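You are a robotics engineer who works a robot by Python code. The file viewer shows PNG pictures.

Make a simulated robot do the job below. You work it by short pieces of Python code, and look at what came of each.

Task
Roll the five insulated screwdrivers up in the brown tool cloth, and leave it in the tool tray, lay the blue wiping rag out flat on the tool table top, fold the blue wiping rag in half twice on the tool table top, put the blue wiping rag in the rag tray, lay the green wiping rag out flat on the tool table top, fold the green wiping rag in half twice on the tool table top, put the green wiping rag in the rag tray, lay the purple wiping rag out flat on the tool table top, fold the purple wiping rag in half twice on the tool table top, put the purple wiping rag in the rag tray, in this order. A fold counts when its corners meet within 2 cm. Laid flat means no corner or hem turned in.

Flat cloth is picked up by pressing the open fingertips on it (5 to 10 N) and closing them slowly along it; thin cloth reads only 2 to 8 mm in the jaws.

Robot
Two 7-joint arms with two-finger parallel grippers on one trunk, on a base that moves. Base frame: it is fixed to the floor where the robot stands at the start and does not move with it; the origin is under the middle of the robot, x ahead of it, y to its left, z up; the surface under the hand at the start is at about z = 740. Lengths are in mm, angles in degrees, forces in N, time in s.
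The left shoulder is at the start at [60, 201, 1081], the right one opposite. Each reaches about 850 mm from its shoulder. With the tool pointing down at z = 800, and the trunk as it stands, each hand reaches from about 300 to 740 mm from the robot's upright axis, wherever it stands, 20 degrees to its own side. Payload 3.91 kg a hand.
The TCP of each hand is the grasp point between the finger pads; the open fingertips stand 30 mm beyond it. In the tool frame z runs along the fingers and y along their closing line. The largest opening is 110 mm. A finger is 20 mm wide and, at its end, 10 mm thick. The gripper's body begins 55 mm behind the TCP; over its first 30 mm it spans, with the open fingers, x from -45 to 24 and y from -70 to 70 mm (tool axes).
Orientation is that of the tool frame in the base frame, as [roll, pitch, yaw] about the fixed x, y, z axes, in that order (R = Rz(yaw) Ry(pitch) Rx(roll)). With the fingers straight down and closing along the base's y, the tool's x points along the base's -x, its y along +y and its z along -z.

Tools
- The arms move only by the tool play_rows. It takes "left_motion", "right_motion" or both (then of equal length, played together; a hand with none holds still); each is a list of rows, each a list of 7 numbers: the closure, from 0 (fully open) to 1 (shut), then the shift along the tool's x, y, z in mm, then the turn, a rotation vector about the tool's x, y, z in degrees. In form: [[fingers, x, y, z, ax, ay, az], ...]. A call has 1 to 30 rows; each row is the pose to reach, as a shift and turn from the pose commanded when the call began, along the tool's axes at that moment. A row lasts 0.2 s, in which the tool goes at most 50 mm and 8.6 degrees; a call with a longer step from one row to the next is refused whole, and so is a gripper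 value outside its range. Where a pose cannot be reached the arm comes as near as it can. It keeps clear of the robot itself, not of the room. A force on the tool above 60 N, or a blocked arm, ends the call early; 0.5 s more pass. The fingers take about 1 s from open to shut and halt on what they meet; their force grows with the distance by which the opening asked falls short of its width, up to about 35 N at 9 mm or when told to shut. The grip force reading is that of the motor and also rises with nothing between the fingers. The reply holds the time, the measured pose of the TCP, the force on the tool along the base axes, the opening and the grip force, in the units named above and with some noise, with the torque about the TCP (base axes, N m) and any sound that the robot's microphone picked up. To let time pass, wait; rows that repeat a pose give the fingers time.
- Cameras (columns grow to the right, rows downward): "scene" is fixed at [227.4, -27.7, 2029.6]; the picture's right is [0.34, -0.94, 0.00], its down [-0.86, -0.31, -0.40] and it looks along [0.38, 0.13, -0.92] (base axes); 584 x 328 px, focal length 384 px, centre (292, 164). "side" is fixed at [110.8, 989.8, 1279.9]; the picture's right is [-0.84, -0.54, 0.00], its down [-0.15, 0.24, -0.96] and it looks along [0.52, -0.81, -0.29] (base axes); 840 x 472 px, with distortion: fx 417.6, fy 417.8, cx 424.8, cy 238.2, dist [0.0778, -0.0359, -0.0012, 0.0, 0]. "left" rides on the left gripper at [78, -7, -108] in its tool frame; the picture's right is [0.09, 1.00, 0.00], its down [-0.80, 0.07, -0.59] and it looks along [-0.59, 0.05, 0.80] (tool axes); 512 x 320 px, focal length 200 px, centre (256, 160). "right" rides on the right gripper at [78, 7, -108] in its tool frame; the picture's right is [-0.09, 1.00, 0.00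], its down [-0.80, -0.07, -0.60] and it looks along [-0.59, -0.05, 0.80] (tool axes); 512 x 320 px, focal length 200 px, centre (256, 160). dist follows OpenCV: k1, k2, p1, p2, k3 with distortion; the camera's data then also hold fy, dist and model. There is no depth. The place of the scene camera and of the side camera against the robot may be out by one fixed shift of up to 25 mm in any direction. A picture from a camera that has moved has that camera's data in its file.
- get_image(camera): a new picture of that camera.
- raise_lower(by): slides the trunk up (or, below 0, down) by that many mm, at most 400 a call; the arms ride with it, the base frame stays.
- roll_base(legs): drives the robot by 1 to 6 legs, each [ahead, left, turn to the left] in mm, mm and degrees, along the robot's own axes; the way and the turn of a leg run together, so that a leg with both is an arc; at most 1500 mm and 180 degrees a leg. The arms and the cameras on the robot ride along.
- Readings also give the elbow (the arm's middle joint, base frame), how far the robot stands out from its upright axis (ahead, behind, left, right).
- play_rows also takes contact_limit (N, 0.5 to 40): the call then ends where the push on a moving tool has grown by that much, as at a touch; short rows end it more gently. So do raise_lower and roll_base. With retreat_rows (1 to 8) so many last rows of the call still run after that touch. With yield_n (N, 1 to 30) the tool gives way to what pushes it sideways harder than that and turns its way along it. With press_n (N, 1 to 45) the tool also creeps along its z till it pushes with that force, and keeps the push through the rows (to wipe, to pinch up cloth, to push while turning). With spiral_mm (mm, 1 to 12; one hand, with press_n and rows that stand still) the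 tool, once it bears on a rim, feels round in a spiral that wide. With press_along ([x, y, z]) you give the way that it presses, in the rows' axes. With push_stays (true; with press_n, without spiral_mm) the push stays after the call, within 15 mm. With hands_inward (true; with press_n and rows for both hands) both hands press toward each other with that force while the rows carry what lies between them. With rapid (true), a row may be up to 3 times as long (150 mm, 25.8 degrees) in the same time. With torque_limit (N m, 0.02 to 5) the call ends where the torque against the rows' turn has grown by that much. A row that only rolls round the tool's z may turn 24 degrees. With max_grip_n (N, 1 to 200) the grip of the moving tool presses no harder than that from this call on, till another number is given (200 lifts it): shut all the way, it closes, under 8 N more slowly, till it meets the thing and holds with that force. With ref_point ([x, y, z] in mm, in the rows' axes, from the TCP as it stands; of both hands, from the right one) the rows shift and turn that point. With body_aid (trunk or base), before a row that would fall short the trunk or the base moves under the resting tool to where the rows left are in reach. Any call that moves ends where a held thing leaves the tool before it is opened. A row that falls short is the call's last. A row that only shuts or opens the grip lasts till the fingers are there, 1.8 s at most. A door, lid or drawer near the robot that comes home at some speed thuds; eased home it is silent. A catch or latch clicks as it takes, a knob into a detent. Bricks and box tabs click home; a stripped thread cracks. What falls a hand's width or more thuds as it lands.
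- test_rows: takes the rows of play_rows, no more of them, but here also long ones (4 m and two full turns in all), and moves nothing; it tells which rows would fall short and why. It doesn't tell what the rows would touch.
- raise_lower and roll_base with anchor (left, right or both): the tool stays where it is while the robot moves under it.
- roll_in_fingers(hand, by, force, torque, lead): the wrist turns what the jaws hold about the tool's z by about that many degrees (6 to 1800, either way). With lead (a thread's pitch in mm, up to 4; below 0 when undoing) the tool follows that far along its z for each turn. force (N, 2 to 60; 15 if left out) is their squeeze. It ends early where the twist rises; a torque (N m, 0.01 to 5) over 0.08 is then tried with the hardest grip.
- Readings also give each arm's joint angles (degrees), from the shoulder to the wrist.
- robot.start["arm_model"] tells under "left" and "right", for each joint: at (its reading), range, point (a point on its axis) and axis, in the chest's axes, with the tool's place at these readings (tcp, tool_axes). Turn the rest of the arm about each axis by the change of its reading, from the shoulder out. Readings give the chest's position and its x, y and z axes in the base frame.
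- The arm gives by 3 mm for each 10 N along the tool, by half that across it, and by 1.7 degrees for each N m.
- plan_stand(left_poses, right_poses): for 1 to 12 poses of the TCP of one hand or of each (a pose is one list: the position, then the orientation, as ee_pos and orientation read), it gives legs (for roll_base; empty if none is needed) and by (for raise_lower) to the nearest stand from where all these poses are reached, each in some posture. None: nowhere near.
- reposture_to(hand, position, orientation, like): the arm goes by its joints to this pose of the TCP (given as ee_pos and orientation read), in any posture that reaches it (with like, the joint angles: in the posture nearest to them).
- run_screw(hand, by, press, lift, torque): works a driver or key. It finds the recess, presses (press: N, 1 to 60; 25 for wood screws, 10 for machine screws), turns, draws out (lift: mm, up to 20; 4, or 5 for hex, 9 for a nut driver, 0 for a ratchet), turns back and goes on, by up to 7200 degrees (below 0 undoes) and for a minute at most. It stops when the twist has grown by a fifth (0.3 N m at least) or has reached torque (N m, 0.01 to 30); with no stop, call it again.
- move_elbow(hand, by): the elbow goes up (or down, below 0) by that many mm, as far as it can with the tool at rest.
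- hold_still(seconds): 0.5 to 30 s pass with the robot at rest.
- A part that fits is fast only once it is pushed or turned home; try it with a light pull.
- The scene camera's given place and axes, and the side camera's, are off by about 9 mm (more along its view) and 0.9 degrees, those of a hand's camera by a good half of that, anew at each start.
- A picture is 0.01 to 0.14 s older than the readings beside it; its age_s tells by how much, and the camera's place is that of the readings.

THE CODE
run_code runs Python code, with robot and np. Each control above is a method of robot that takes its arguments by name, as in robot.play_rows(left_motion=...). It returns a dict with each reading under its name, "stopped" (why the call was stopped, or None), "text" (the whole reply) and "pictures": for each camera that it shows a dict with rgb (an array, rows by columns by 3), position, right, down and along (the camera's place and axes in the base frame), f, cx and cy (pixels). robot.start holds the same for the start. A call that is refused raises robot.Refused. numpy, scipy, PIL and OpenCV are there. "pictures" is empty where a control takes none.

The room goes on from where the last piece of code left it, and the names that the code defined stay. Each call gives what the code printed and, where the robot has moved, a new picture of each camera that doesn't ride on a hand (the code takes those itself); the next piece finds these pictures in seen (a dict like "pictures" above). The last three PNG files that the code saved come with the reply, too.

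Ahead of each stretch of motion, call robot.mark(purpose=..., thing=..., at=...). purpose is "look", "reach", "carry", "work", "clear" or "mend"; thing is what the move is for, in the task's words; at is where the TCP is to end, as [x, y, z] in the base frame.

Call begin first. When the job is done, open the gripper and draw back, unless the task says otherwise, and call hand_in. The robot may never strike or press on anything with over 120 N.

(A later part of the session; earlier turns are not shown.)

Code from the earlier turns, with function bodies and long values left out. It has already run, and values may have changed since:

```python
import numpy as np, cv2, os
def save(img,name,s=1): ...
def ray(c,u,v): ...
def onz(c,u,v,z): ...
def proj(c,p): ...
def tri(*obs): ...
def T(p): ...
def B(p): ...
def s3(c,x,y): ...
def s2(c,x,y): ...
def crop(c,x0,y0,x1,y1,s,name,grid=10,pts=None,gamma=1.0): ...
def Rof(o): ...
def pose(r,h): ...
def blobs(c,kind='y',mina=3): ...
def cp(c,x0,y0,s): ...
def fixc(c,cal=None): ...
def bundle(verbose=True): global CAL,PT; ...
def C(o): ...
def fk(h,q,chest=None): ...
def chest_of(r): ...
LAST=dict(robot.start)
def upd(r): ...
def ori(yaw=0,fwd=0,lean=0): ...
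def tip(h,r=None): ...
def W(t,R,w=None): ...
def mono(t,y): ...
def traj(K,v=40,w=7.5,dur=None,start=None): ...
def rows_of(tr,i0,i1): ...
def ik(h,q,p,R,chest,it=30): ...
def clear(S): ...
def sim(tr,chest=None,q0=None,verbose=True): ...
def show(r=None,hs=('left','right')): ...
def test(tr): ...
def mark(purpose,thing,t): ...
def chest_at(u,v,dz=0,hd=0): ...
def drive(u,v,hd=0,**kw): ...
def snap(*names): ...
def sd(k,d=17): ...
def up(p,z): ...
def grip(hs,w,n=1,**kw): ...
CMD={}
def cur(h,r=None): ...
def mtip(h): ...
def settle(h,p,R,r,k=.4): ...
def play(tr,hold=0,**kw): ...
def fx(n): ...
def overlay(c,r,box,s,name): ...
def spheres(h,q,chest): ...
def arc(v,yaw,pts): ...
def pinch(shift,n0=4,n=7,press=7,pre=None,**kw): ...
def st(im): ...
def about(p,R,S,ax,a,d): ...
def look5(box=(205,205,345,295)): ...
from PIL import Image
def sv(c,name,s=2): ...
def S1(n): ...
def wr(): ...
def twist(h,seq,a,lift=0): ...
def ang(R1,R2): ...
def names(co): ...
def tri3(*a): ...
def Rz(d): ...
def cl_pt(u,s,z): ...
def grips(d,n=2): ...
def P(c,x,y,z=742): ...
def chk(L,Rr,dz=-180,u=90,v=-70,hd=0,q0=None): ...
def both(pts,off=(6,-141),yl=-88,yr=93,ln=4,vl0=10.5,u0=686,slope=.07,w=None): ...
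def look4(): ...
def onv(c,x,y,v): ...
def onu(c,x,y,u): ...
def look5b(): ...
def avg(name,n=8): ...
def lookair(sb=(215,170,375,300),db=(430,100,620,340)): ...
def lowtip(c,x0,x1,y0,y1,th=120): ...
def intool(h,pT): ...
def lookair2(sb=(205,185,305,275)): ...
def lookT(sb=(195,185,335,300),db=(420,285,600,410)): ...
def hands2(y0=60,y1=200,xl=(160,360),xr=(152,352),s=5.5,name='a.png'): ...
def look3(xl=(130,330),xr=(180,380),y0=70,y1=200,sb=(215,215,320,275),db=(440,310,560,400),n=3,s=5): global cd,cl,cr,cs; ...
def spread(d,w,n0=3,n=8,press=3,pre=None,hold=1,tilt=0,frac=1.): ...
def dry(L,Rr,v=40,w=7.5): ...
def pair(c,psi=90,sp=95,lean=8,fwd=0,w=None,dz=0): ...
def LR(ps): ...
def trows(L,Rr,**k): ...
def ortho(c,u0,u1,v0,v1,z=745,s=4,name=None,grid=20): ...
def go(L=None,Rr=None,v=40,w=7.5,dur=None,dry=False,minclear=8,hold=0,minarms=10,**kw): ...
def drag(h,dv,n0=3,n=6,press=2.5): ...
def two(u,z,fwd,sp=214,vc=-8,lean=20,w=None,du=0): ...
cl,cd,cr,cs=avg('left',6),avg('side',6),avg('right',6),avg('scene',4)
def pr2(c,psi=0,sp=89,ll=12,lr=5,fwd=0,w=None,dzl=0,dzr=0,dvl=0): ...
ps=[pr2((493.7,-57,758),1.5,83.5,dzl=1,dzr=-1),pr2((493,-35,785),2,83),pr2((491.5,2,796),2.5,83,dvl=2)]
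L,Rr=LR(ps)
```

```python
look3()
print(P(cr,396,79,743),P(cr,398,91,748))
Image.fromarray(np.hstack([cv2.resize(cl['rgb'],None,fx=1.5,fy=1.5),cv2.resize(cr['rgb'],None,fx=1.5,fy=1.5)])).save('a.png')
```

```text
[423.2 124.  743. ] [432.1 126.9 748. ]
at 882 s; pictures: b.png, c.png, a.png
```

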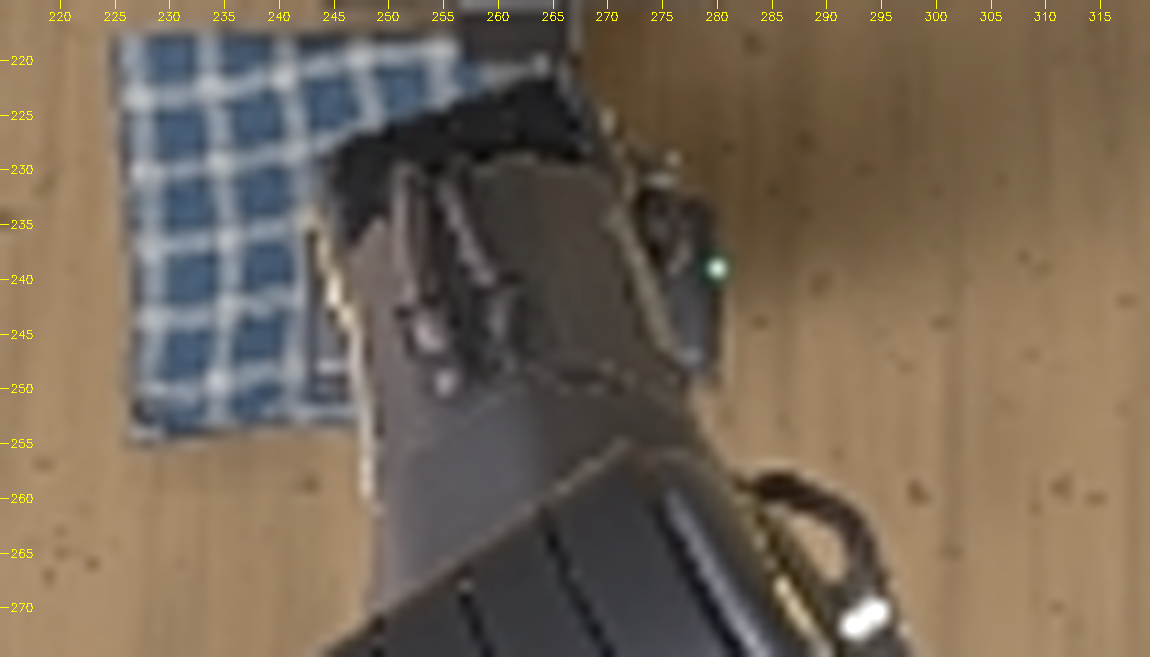

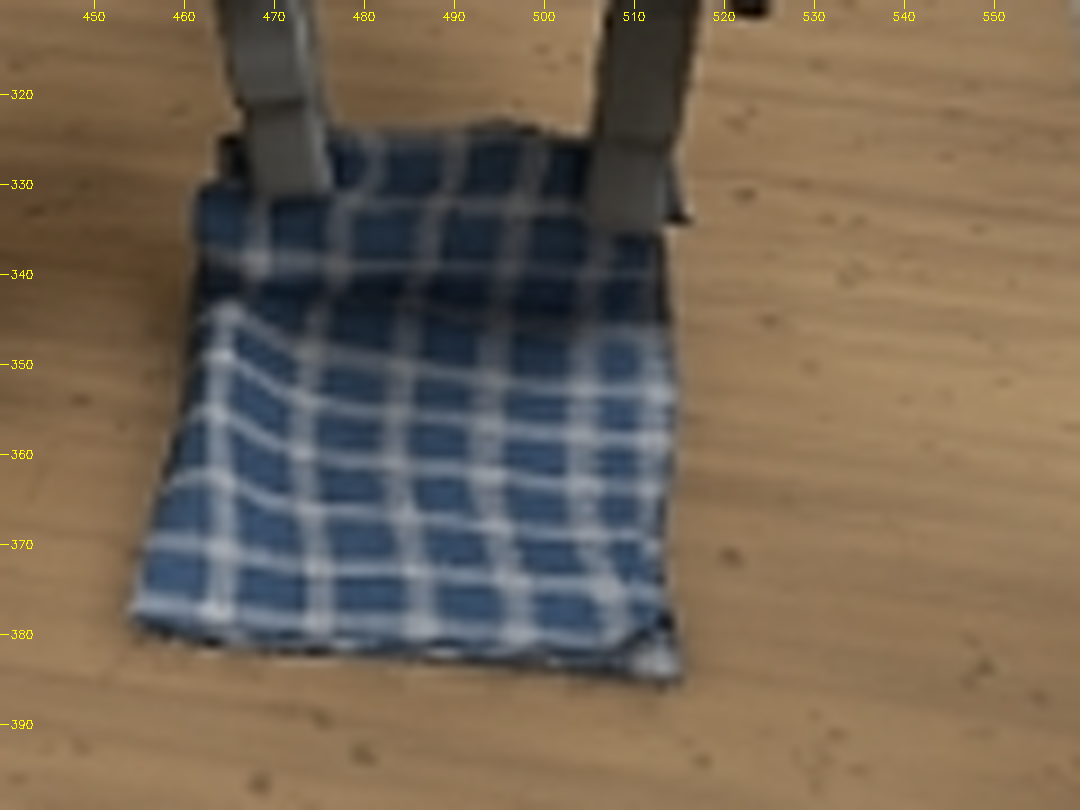

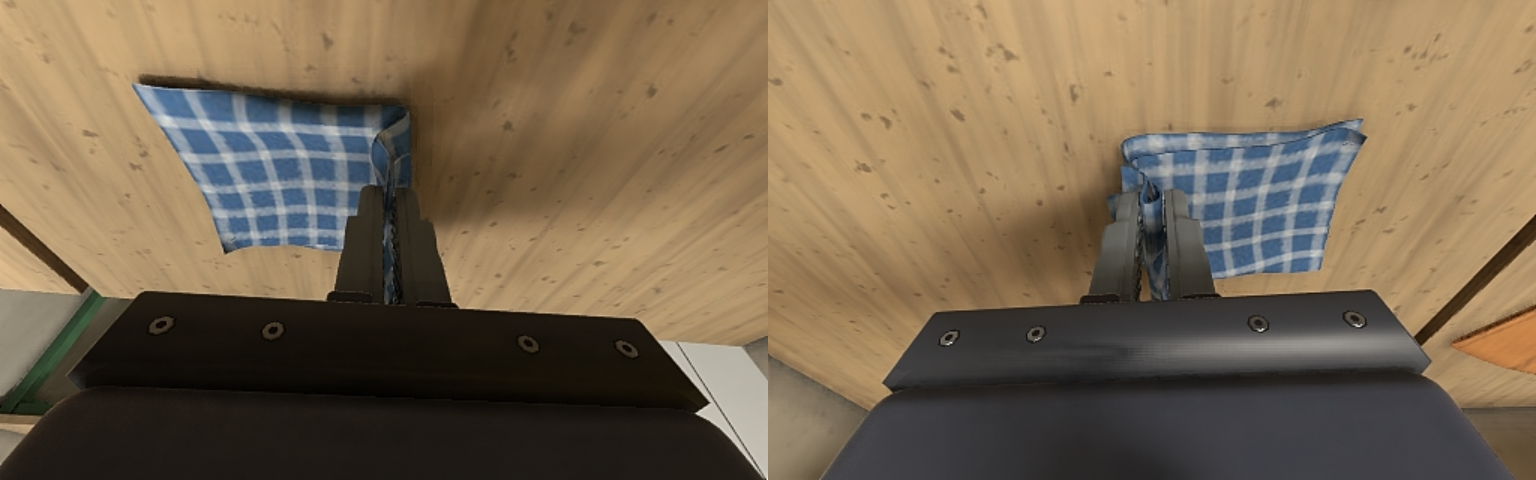

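```python
print(P(cl,89.3,56,745),P(cl,149,168,745),P(cr,369,180,745))
print(P(cd,454.5,377,745),P(cd,515.5,385,743))
ps=[pr2((490,40,782),3,83,dvl=5),pr2((489,58,763),3,83,dvl=5),pr2((489,65,753),3,83,dvl=6)]
L,Rr=LR(ps)
mark('work','blue wiping rag',(489,65,783))
r=go(L,Rr,v=14);show(r)
look3()
```

```text
[554.5 139.7 745. ] [418.8 131.3 745. ] [552.2 142.8 745. ]
[553.2 134.7 745. ] [425.  127.4 743. ]
left tip [529.98  75.23 753.35] w 4.4 g 35.4 F [-0.57 -0.12  2.3 ] q [   8.   62.   34.   92.  -52.   65. -122.] elb [ 445.  307. 1146.]
right tip [447.3   60.95 753.41] w 11.1 g 35.3 F [ 0.13  0.06 -1.3 ] q [-63.  61. -30. 110.  21.  25.  22.] elb [ 282.    3. 1258.]
t 883.8 stopped None chest [  91.17   10.45 1011.2 ]
at 884 s; pictures: scene, side, a.png, b.png, c.png
```

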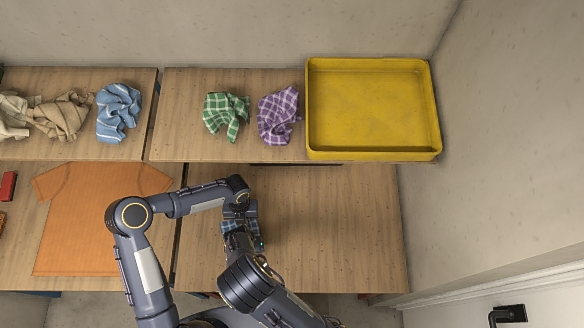

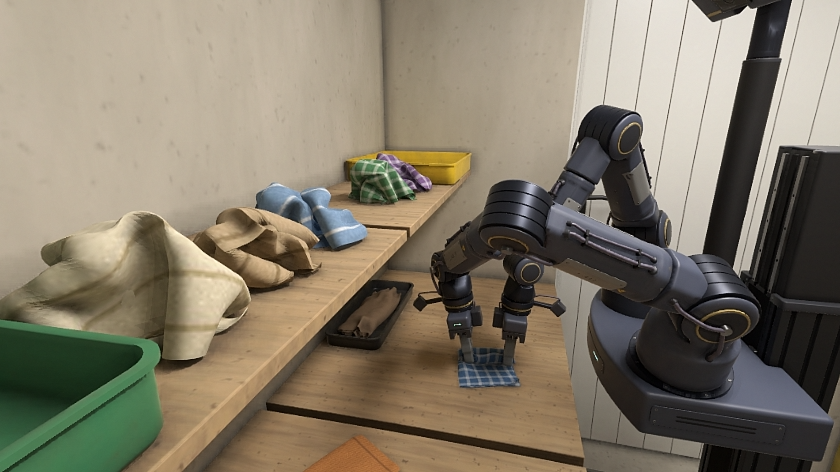

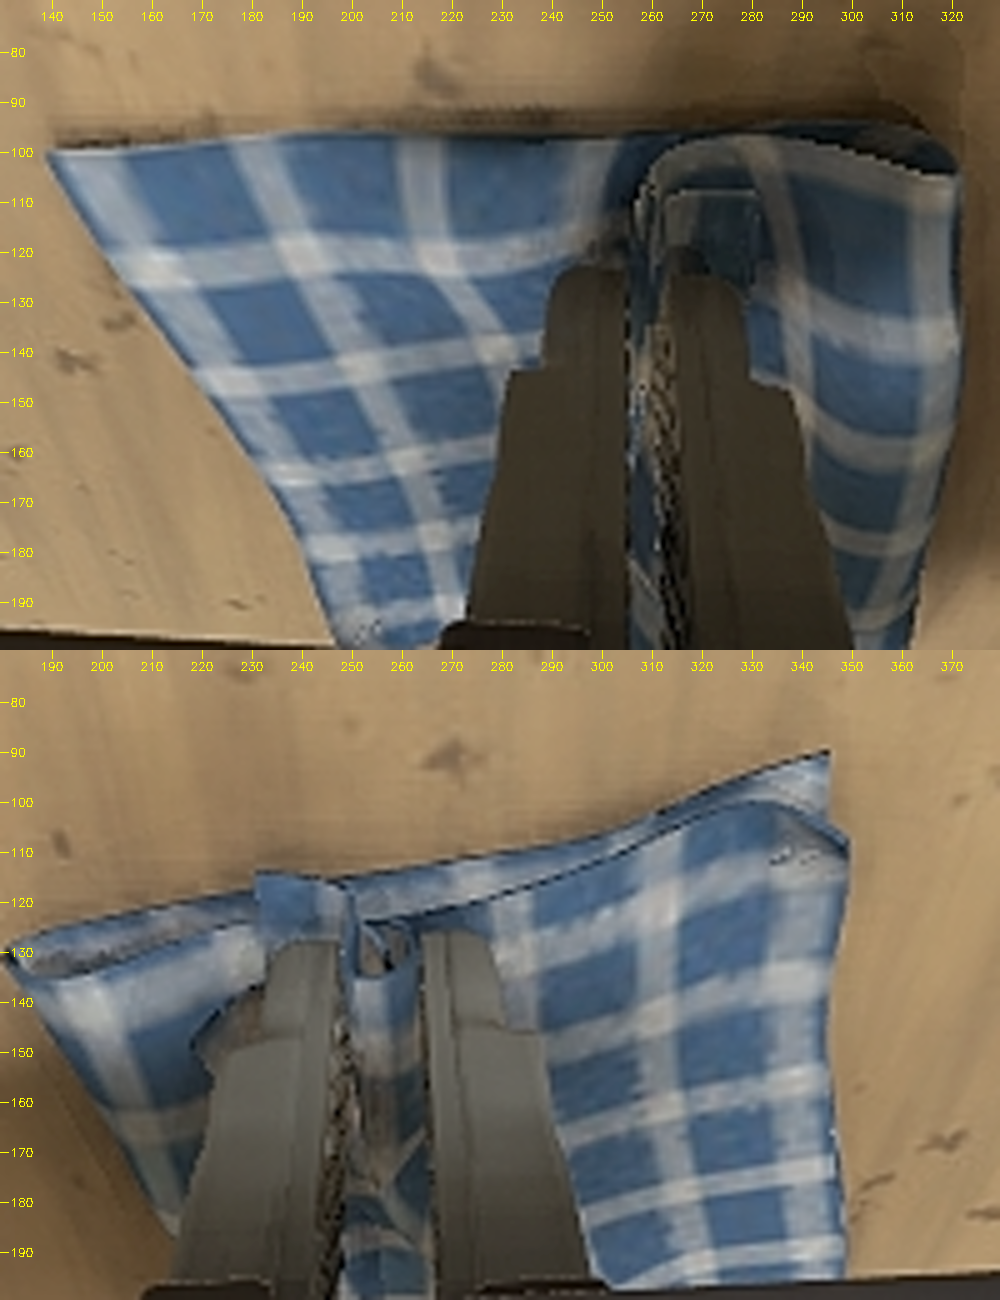

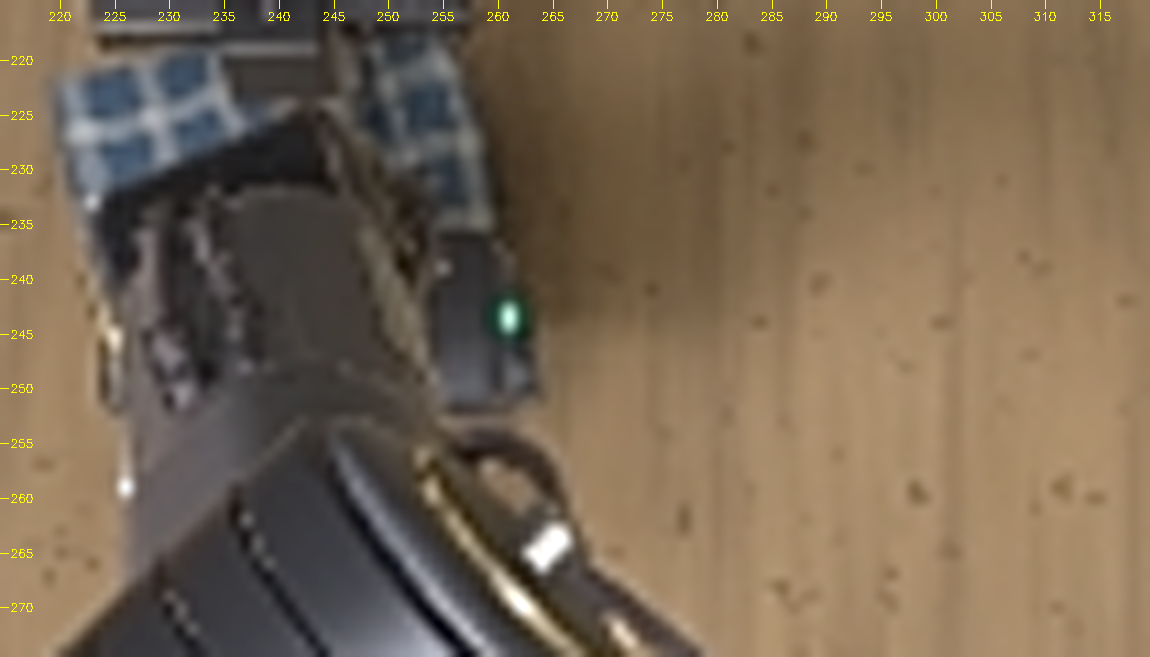

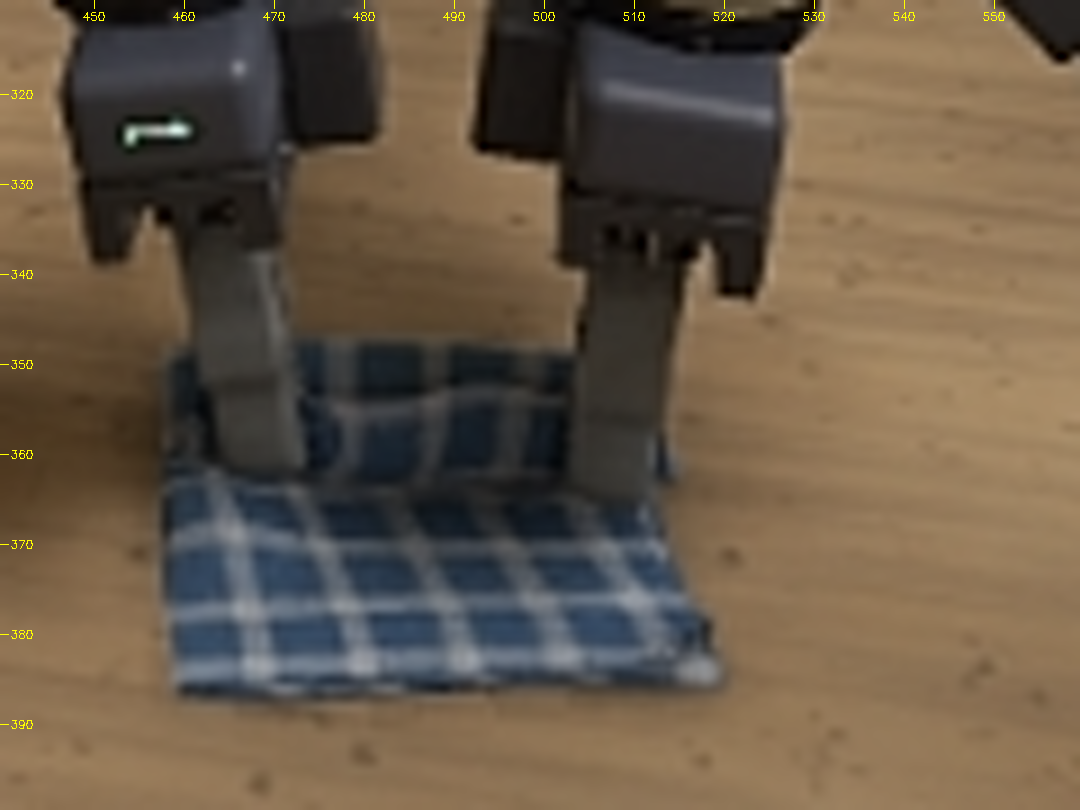

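```python
print('far stationary',P(cl,139,100,745),P(cd,459,386,745))
print('near stationary',P(cr,346,90,743),P(cr,350,109,747),P(cd,520,385,743))
print('crease far',P(cl,321,102,752),'near',P(cr,182,130,748))
a=ortho(cl,410,580,-10,170,z=747,s=4);b=ortho(cr,410,580,-10,170,z=747,s=4)
Image.fromarray(np.hstack([a,b])).save('a.png')
```

```text
far stationary [544.5 156.6 745. ] [539.1 163.  745. ]
near stationary [412.9 123.1 743. ] [425.5 128.  747. ] [415.8 125.  743. ]
crease far [565.3  38.7 752. ] near [438.2   2.2 748. ]
at 884 s; pictures: a.png
```

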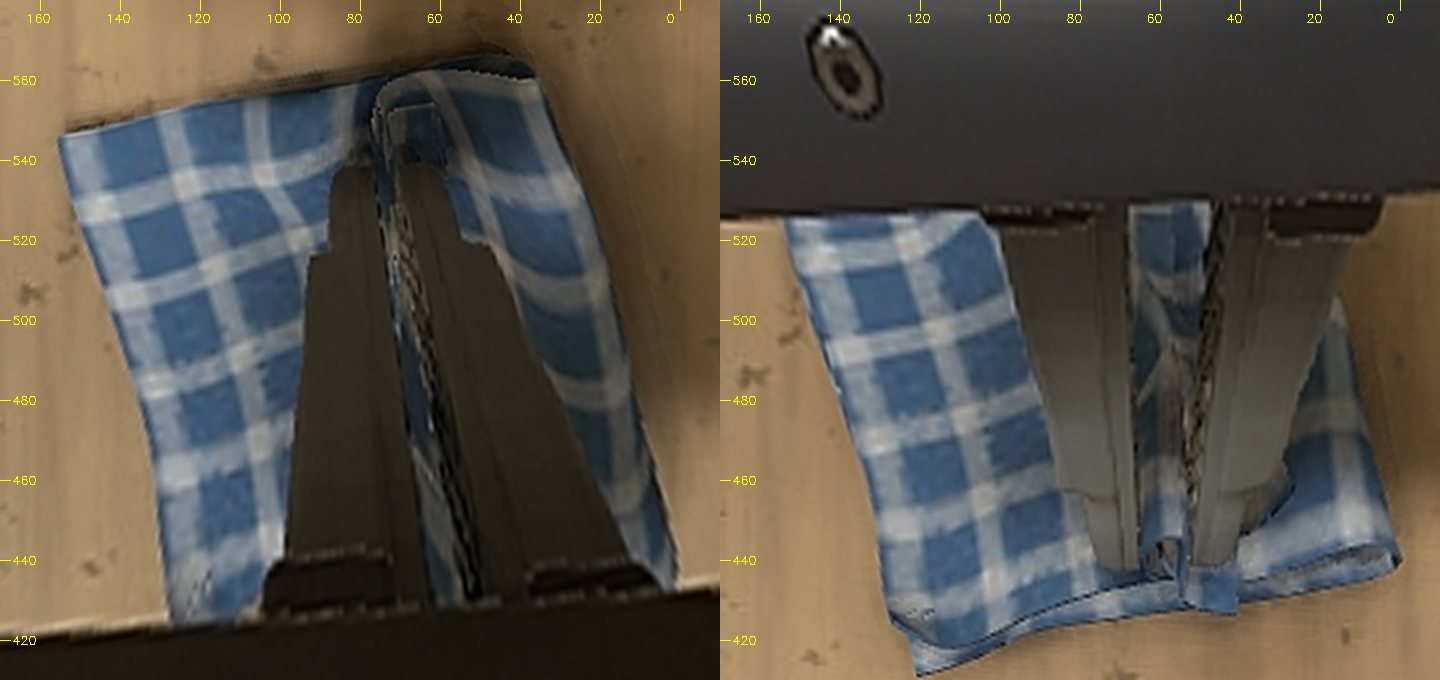

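```python
ps=[pr2((486.5,75,751.5),9,83,dvl=10)]
L,Rr=LR(ps);print([ (p[0]+30*p[1][:,2]).round(1) for p in ps[0]])
mark('work','blue wiping rag',(486,75,781))
r=go(L,Rr,v=6,w=3);show(r)
look3()
a=ortho(cl,400,580,-10,180,z=747,s=4);b=ortho(cr,400,580,-10,180,z=747,s=4)
Image.fromarray(np.hstack([a,b])).save('b.png')
```

```text
[array([526.7,  86.4, 751.5]), array([446.3,  63.6, 751.5])]
left tip [526.79  87.36 750.77] w 4.4 g 34.8 F [-0.14 -0.69  0.9 ] q [  10.   60.   34.   94.  -51.   62. -119.] elb [ 438.  318. 1153.]
right tip [446.76  64.41 750.32] w 11.1 g 34.9 F [ 0.01  0.32 -1.2 ] q [-63.  61. -29. 110.  18.  24.  18.] elb [ 285.   -2. 1256.]
t 885.1 stopped None chest [  91.27   10.42 1011.1 ]
at 885 s; pictures: scene, side, a.png, c.png, b.png
```

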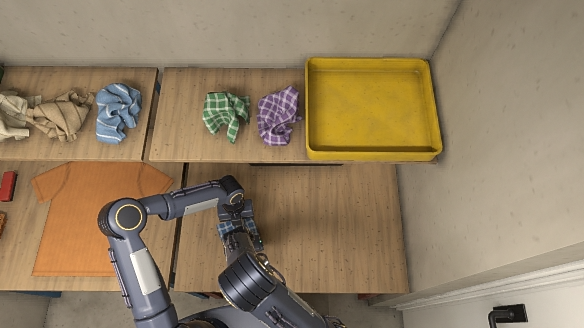

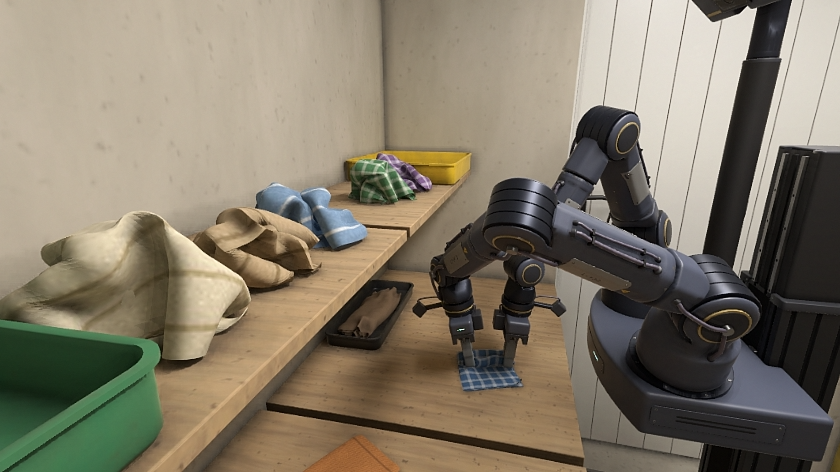

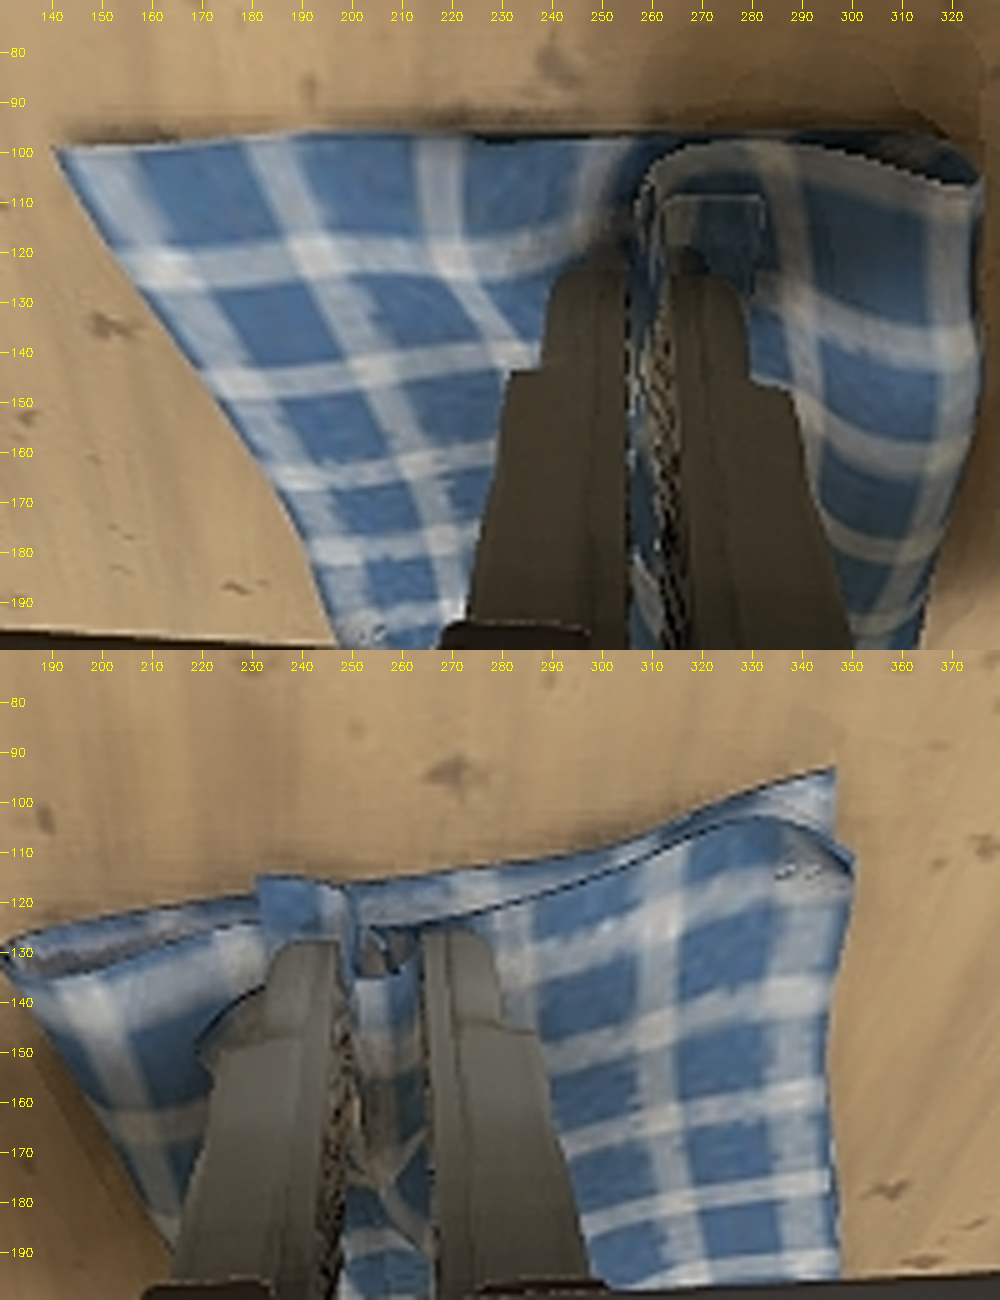

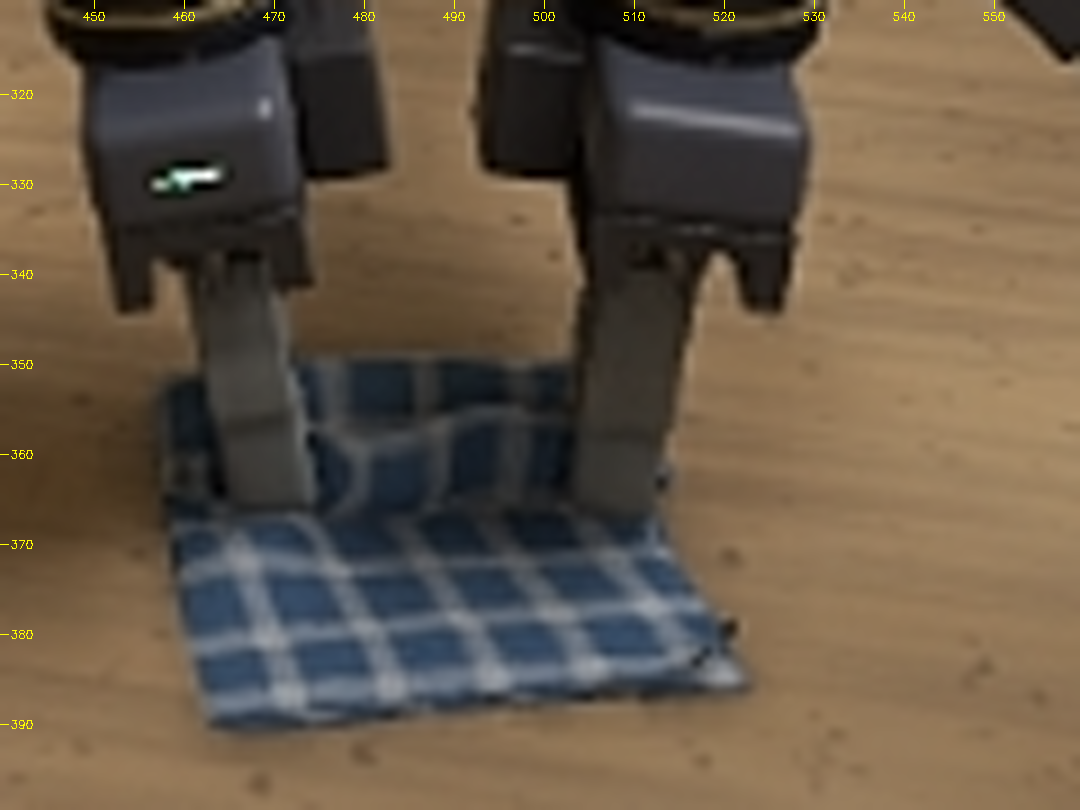

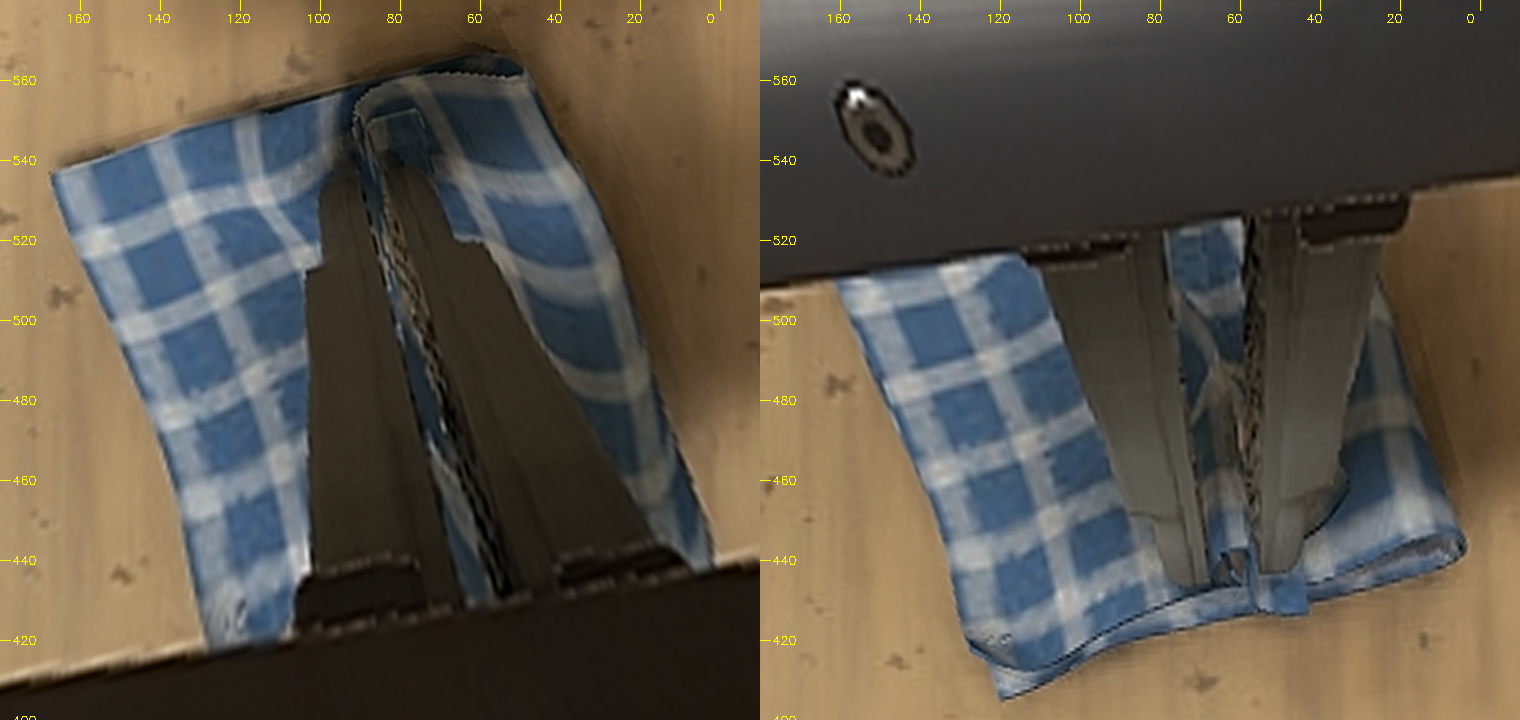

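```python
mark('work','blue wiping rag',(446,64,774))
r=upd(robot.play_rows(right_motion=[[1.,0,0,0,0,0,0]]*7,press_n=5,push_stays=True));show(r)
CMD['right']=cur('right',r)
Lp,_=pr2((486.5,75,751.5),17,83)
Lw=W((521,97,751),Lp[1])
r=go([Lw],None,v=5,w=3);show(r)
look3()
a=ortho(cl,390,580,-10,190,z=747,s=3.8);b=ortho(cr,390,580,-10,190,z=747,s=3.8)
Image.fromarray(np.hstack([a,b])).save('b.png')
```

```text
left tip [526.74  87.4  750.56] w 4.4 g 35.1 F [ 0.71 -0.99  1.  ] q [  10.   60.   34.   94.  -51.   62. -119.] elb [ 438.  318. 1153.]
right tip [446.74  63.46 747.02] w 11.1 g 35.3 F [-1.14 -1.72  5.7 ] q [-62.  61. -28. 110.  18.  24.  18.] elb [ 284.   -2. 1252.]
t 886.7 stopped None chest [  91.08   10.48 1011.2 ]
left tip [520.49  98.17 750.16] w 4.4 g 35.2 F [ 0.03 -1.71  1.3 ] q [  12.   59.   34.   97.  -51.   60. -112.] elb [ 432.  330. 1152.]
right tip [446.86  63.66 747.13] w 11.1 g 35.0 F [ 0.22 -0.29  4.7 ] q [-62.  61. -28. 110.  18.  24.  18.] elb [ 290.   -3. 1256.]
t 887.9 stopped None chest [  91.57    9.46 1011.9 ]
at 888 s; pictures: scene, side, a.png, c.png, b.png
```

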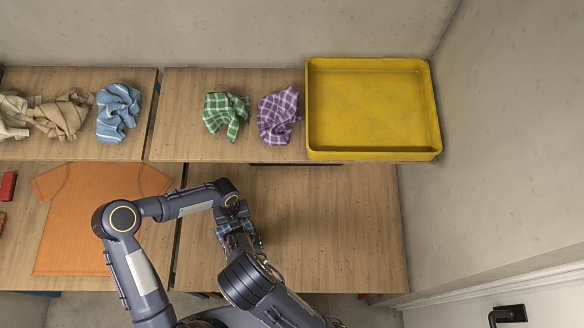

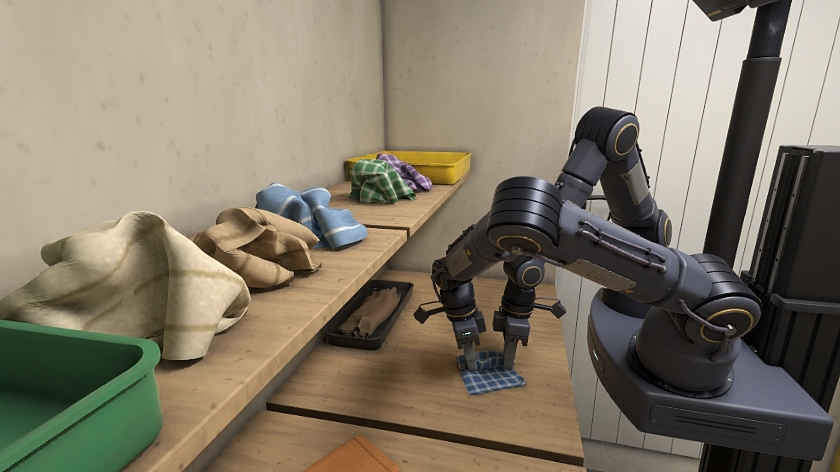

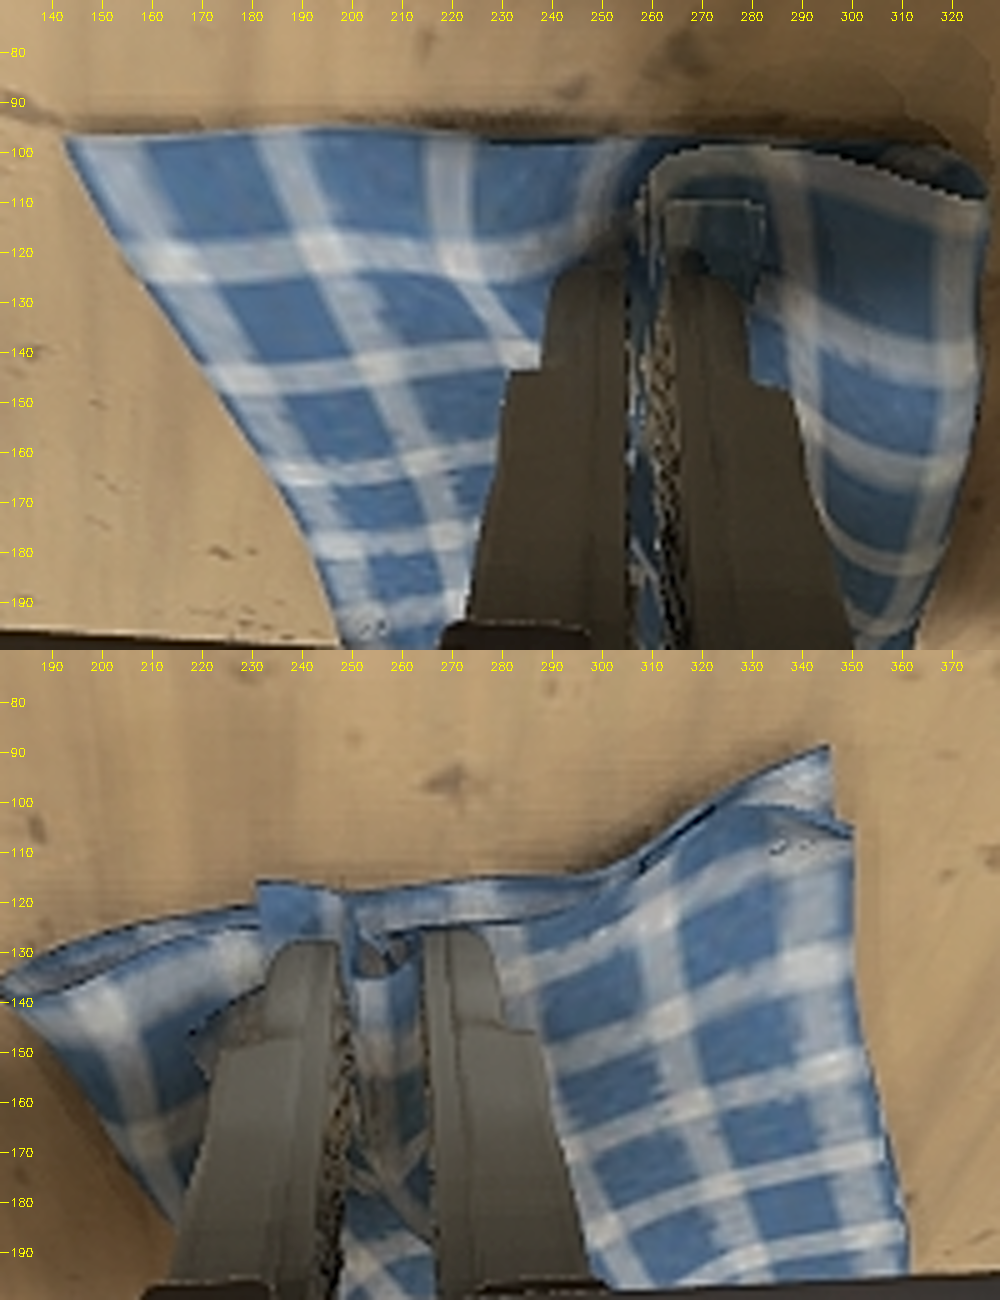

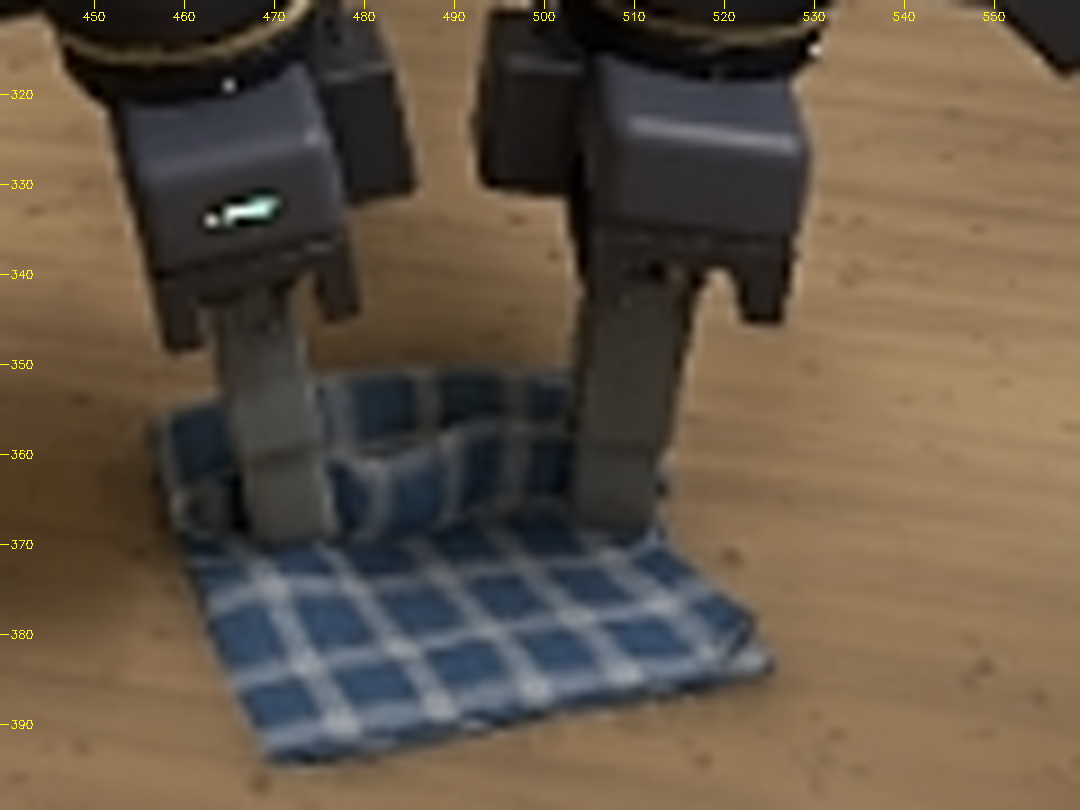

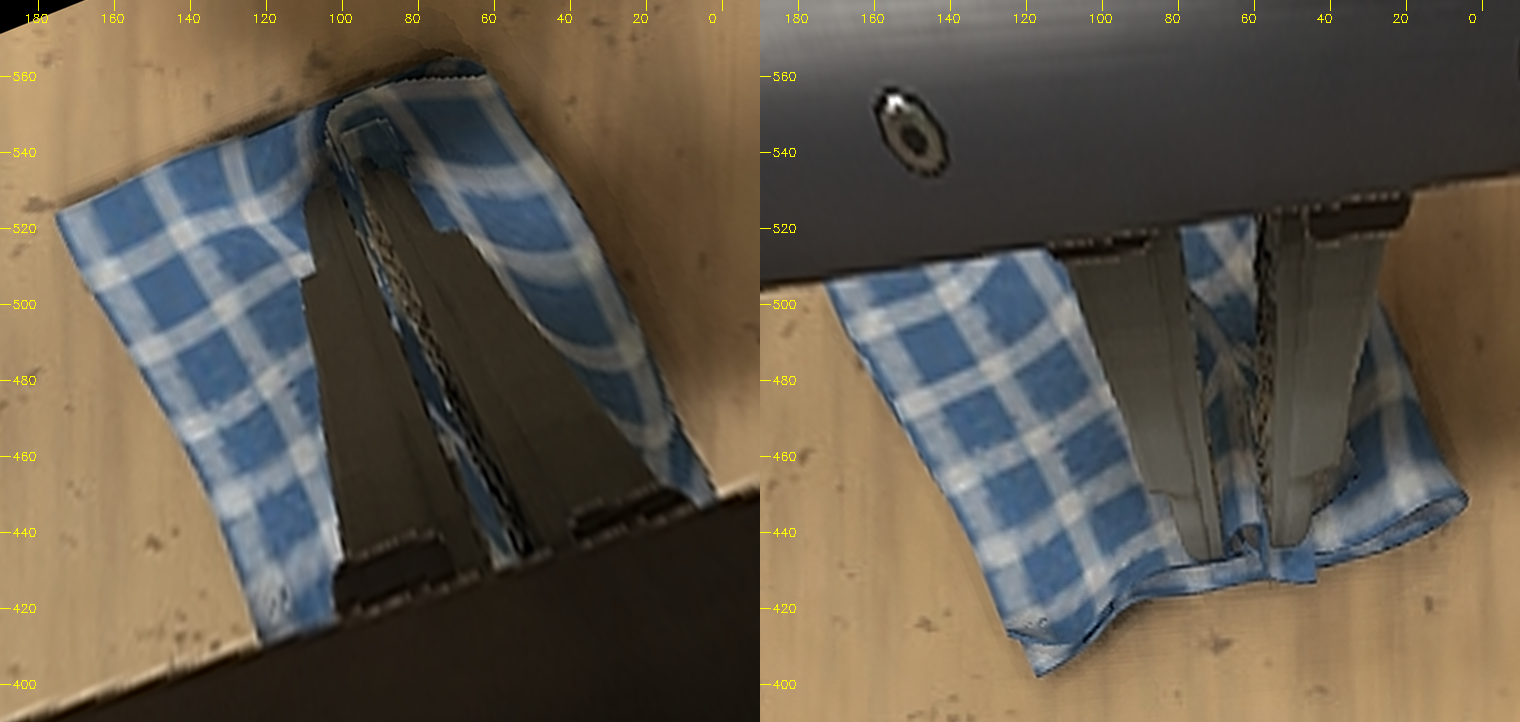

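```python
mark('work','blue wiping rag',(492,60,800))
pl,Rl=cur('left');pr,Rr_=cur('right')
tl=tip('left');tr_=tip('right')
a1=(W(tl+[0,0,2],Rl,24),W(tr_+[0,0,4],Rr_,28))
r=go([a1[0]],[a1[1]],dur=1.0) if False else None
CMD['right']=cur('right',LAST)
r=grips({'left':22,'right':28},n=3)
ps=[pr2((484,80,772),18,83,w=(22,28),dvl=6),pr2((488,68,785),22,83,w=(22,28),dvl=2)]
L,Rr=LR(ps)
r=go(L,Rr,v=14,w=4);show(r)
look3()
a=ortho(cl,390,580,-10,190,z=747,s=3.8);b=ortho(cr,390,580,-10,190,z=747,s=3.8)
Image.fromarray(np.hstack([a,b])).save('b.png')
```

```text
left tip [526.94  83.52 784.24] w 22.4 g 0.0 F [-1.04  0.37  0.3 ] q [  10.   56.   35.   96.  -47.   62. -108.] elb [ 424.  322. 1175.]
right tip [451.26  52.49 780.91] w 27.8 g 0.0 F [ 0.3  -0.95 -0.1 ] q [-60.  54. -27. 112.  12.  27.   8.] elb [ 288.  -40. 1279.]
t 890.5 stopped None chest [  91.79    9.49 1011.9 ]
at 891 s; pictures: scene, side, a.png, c.png, b.png
```

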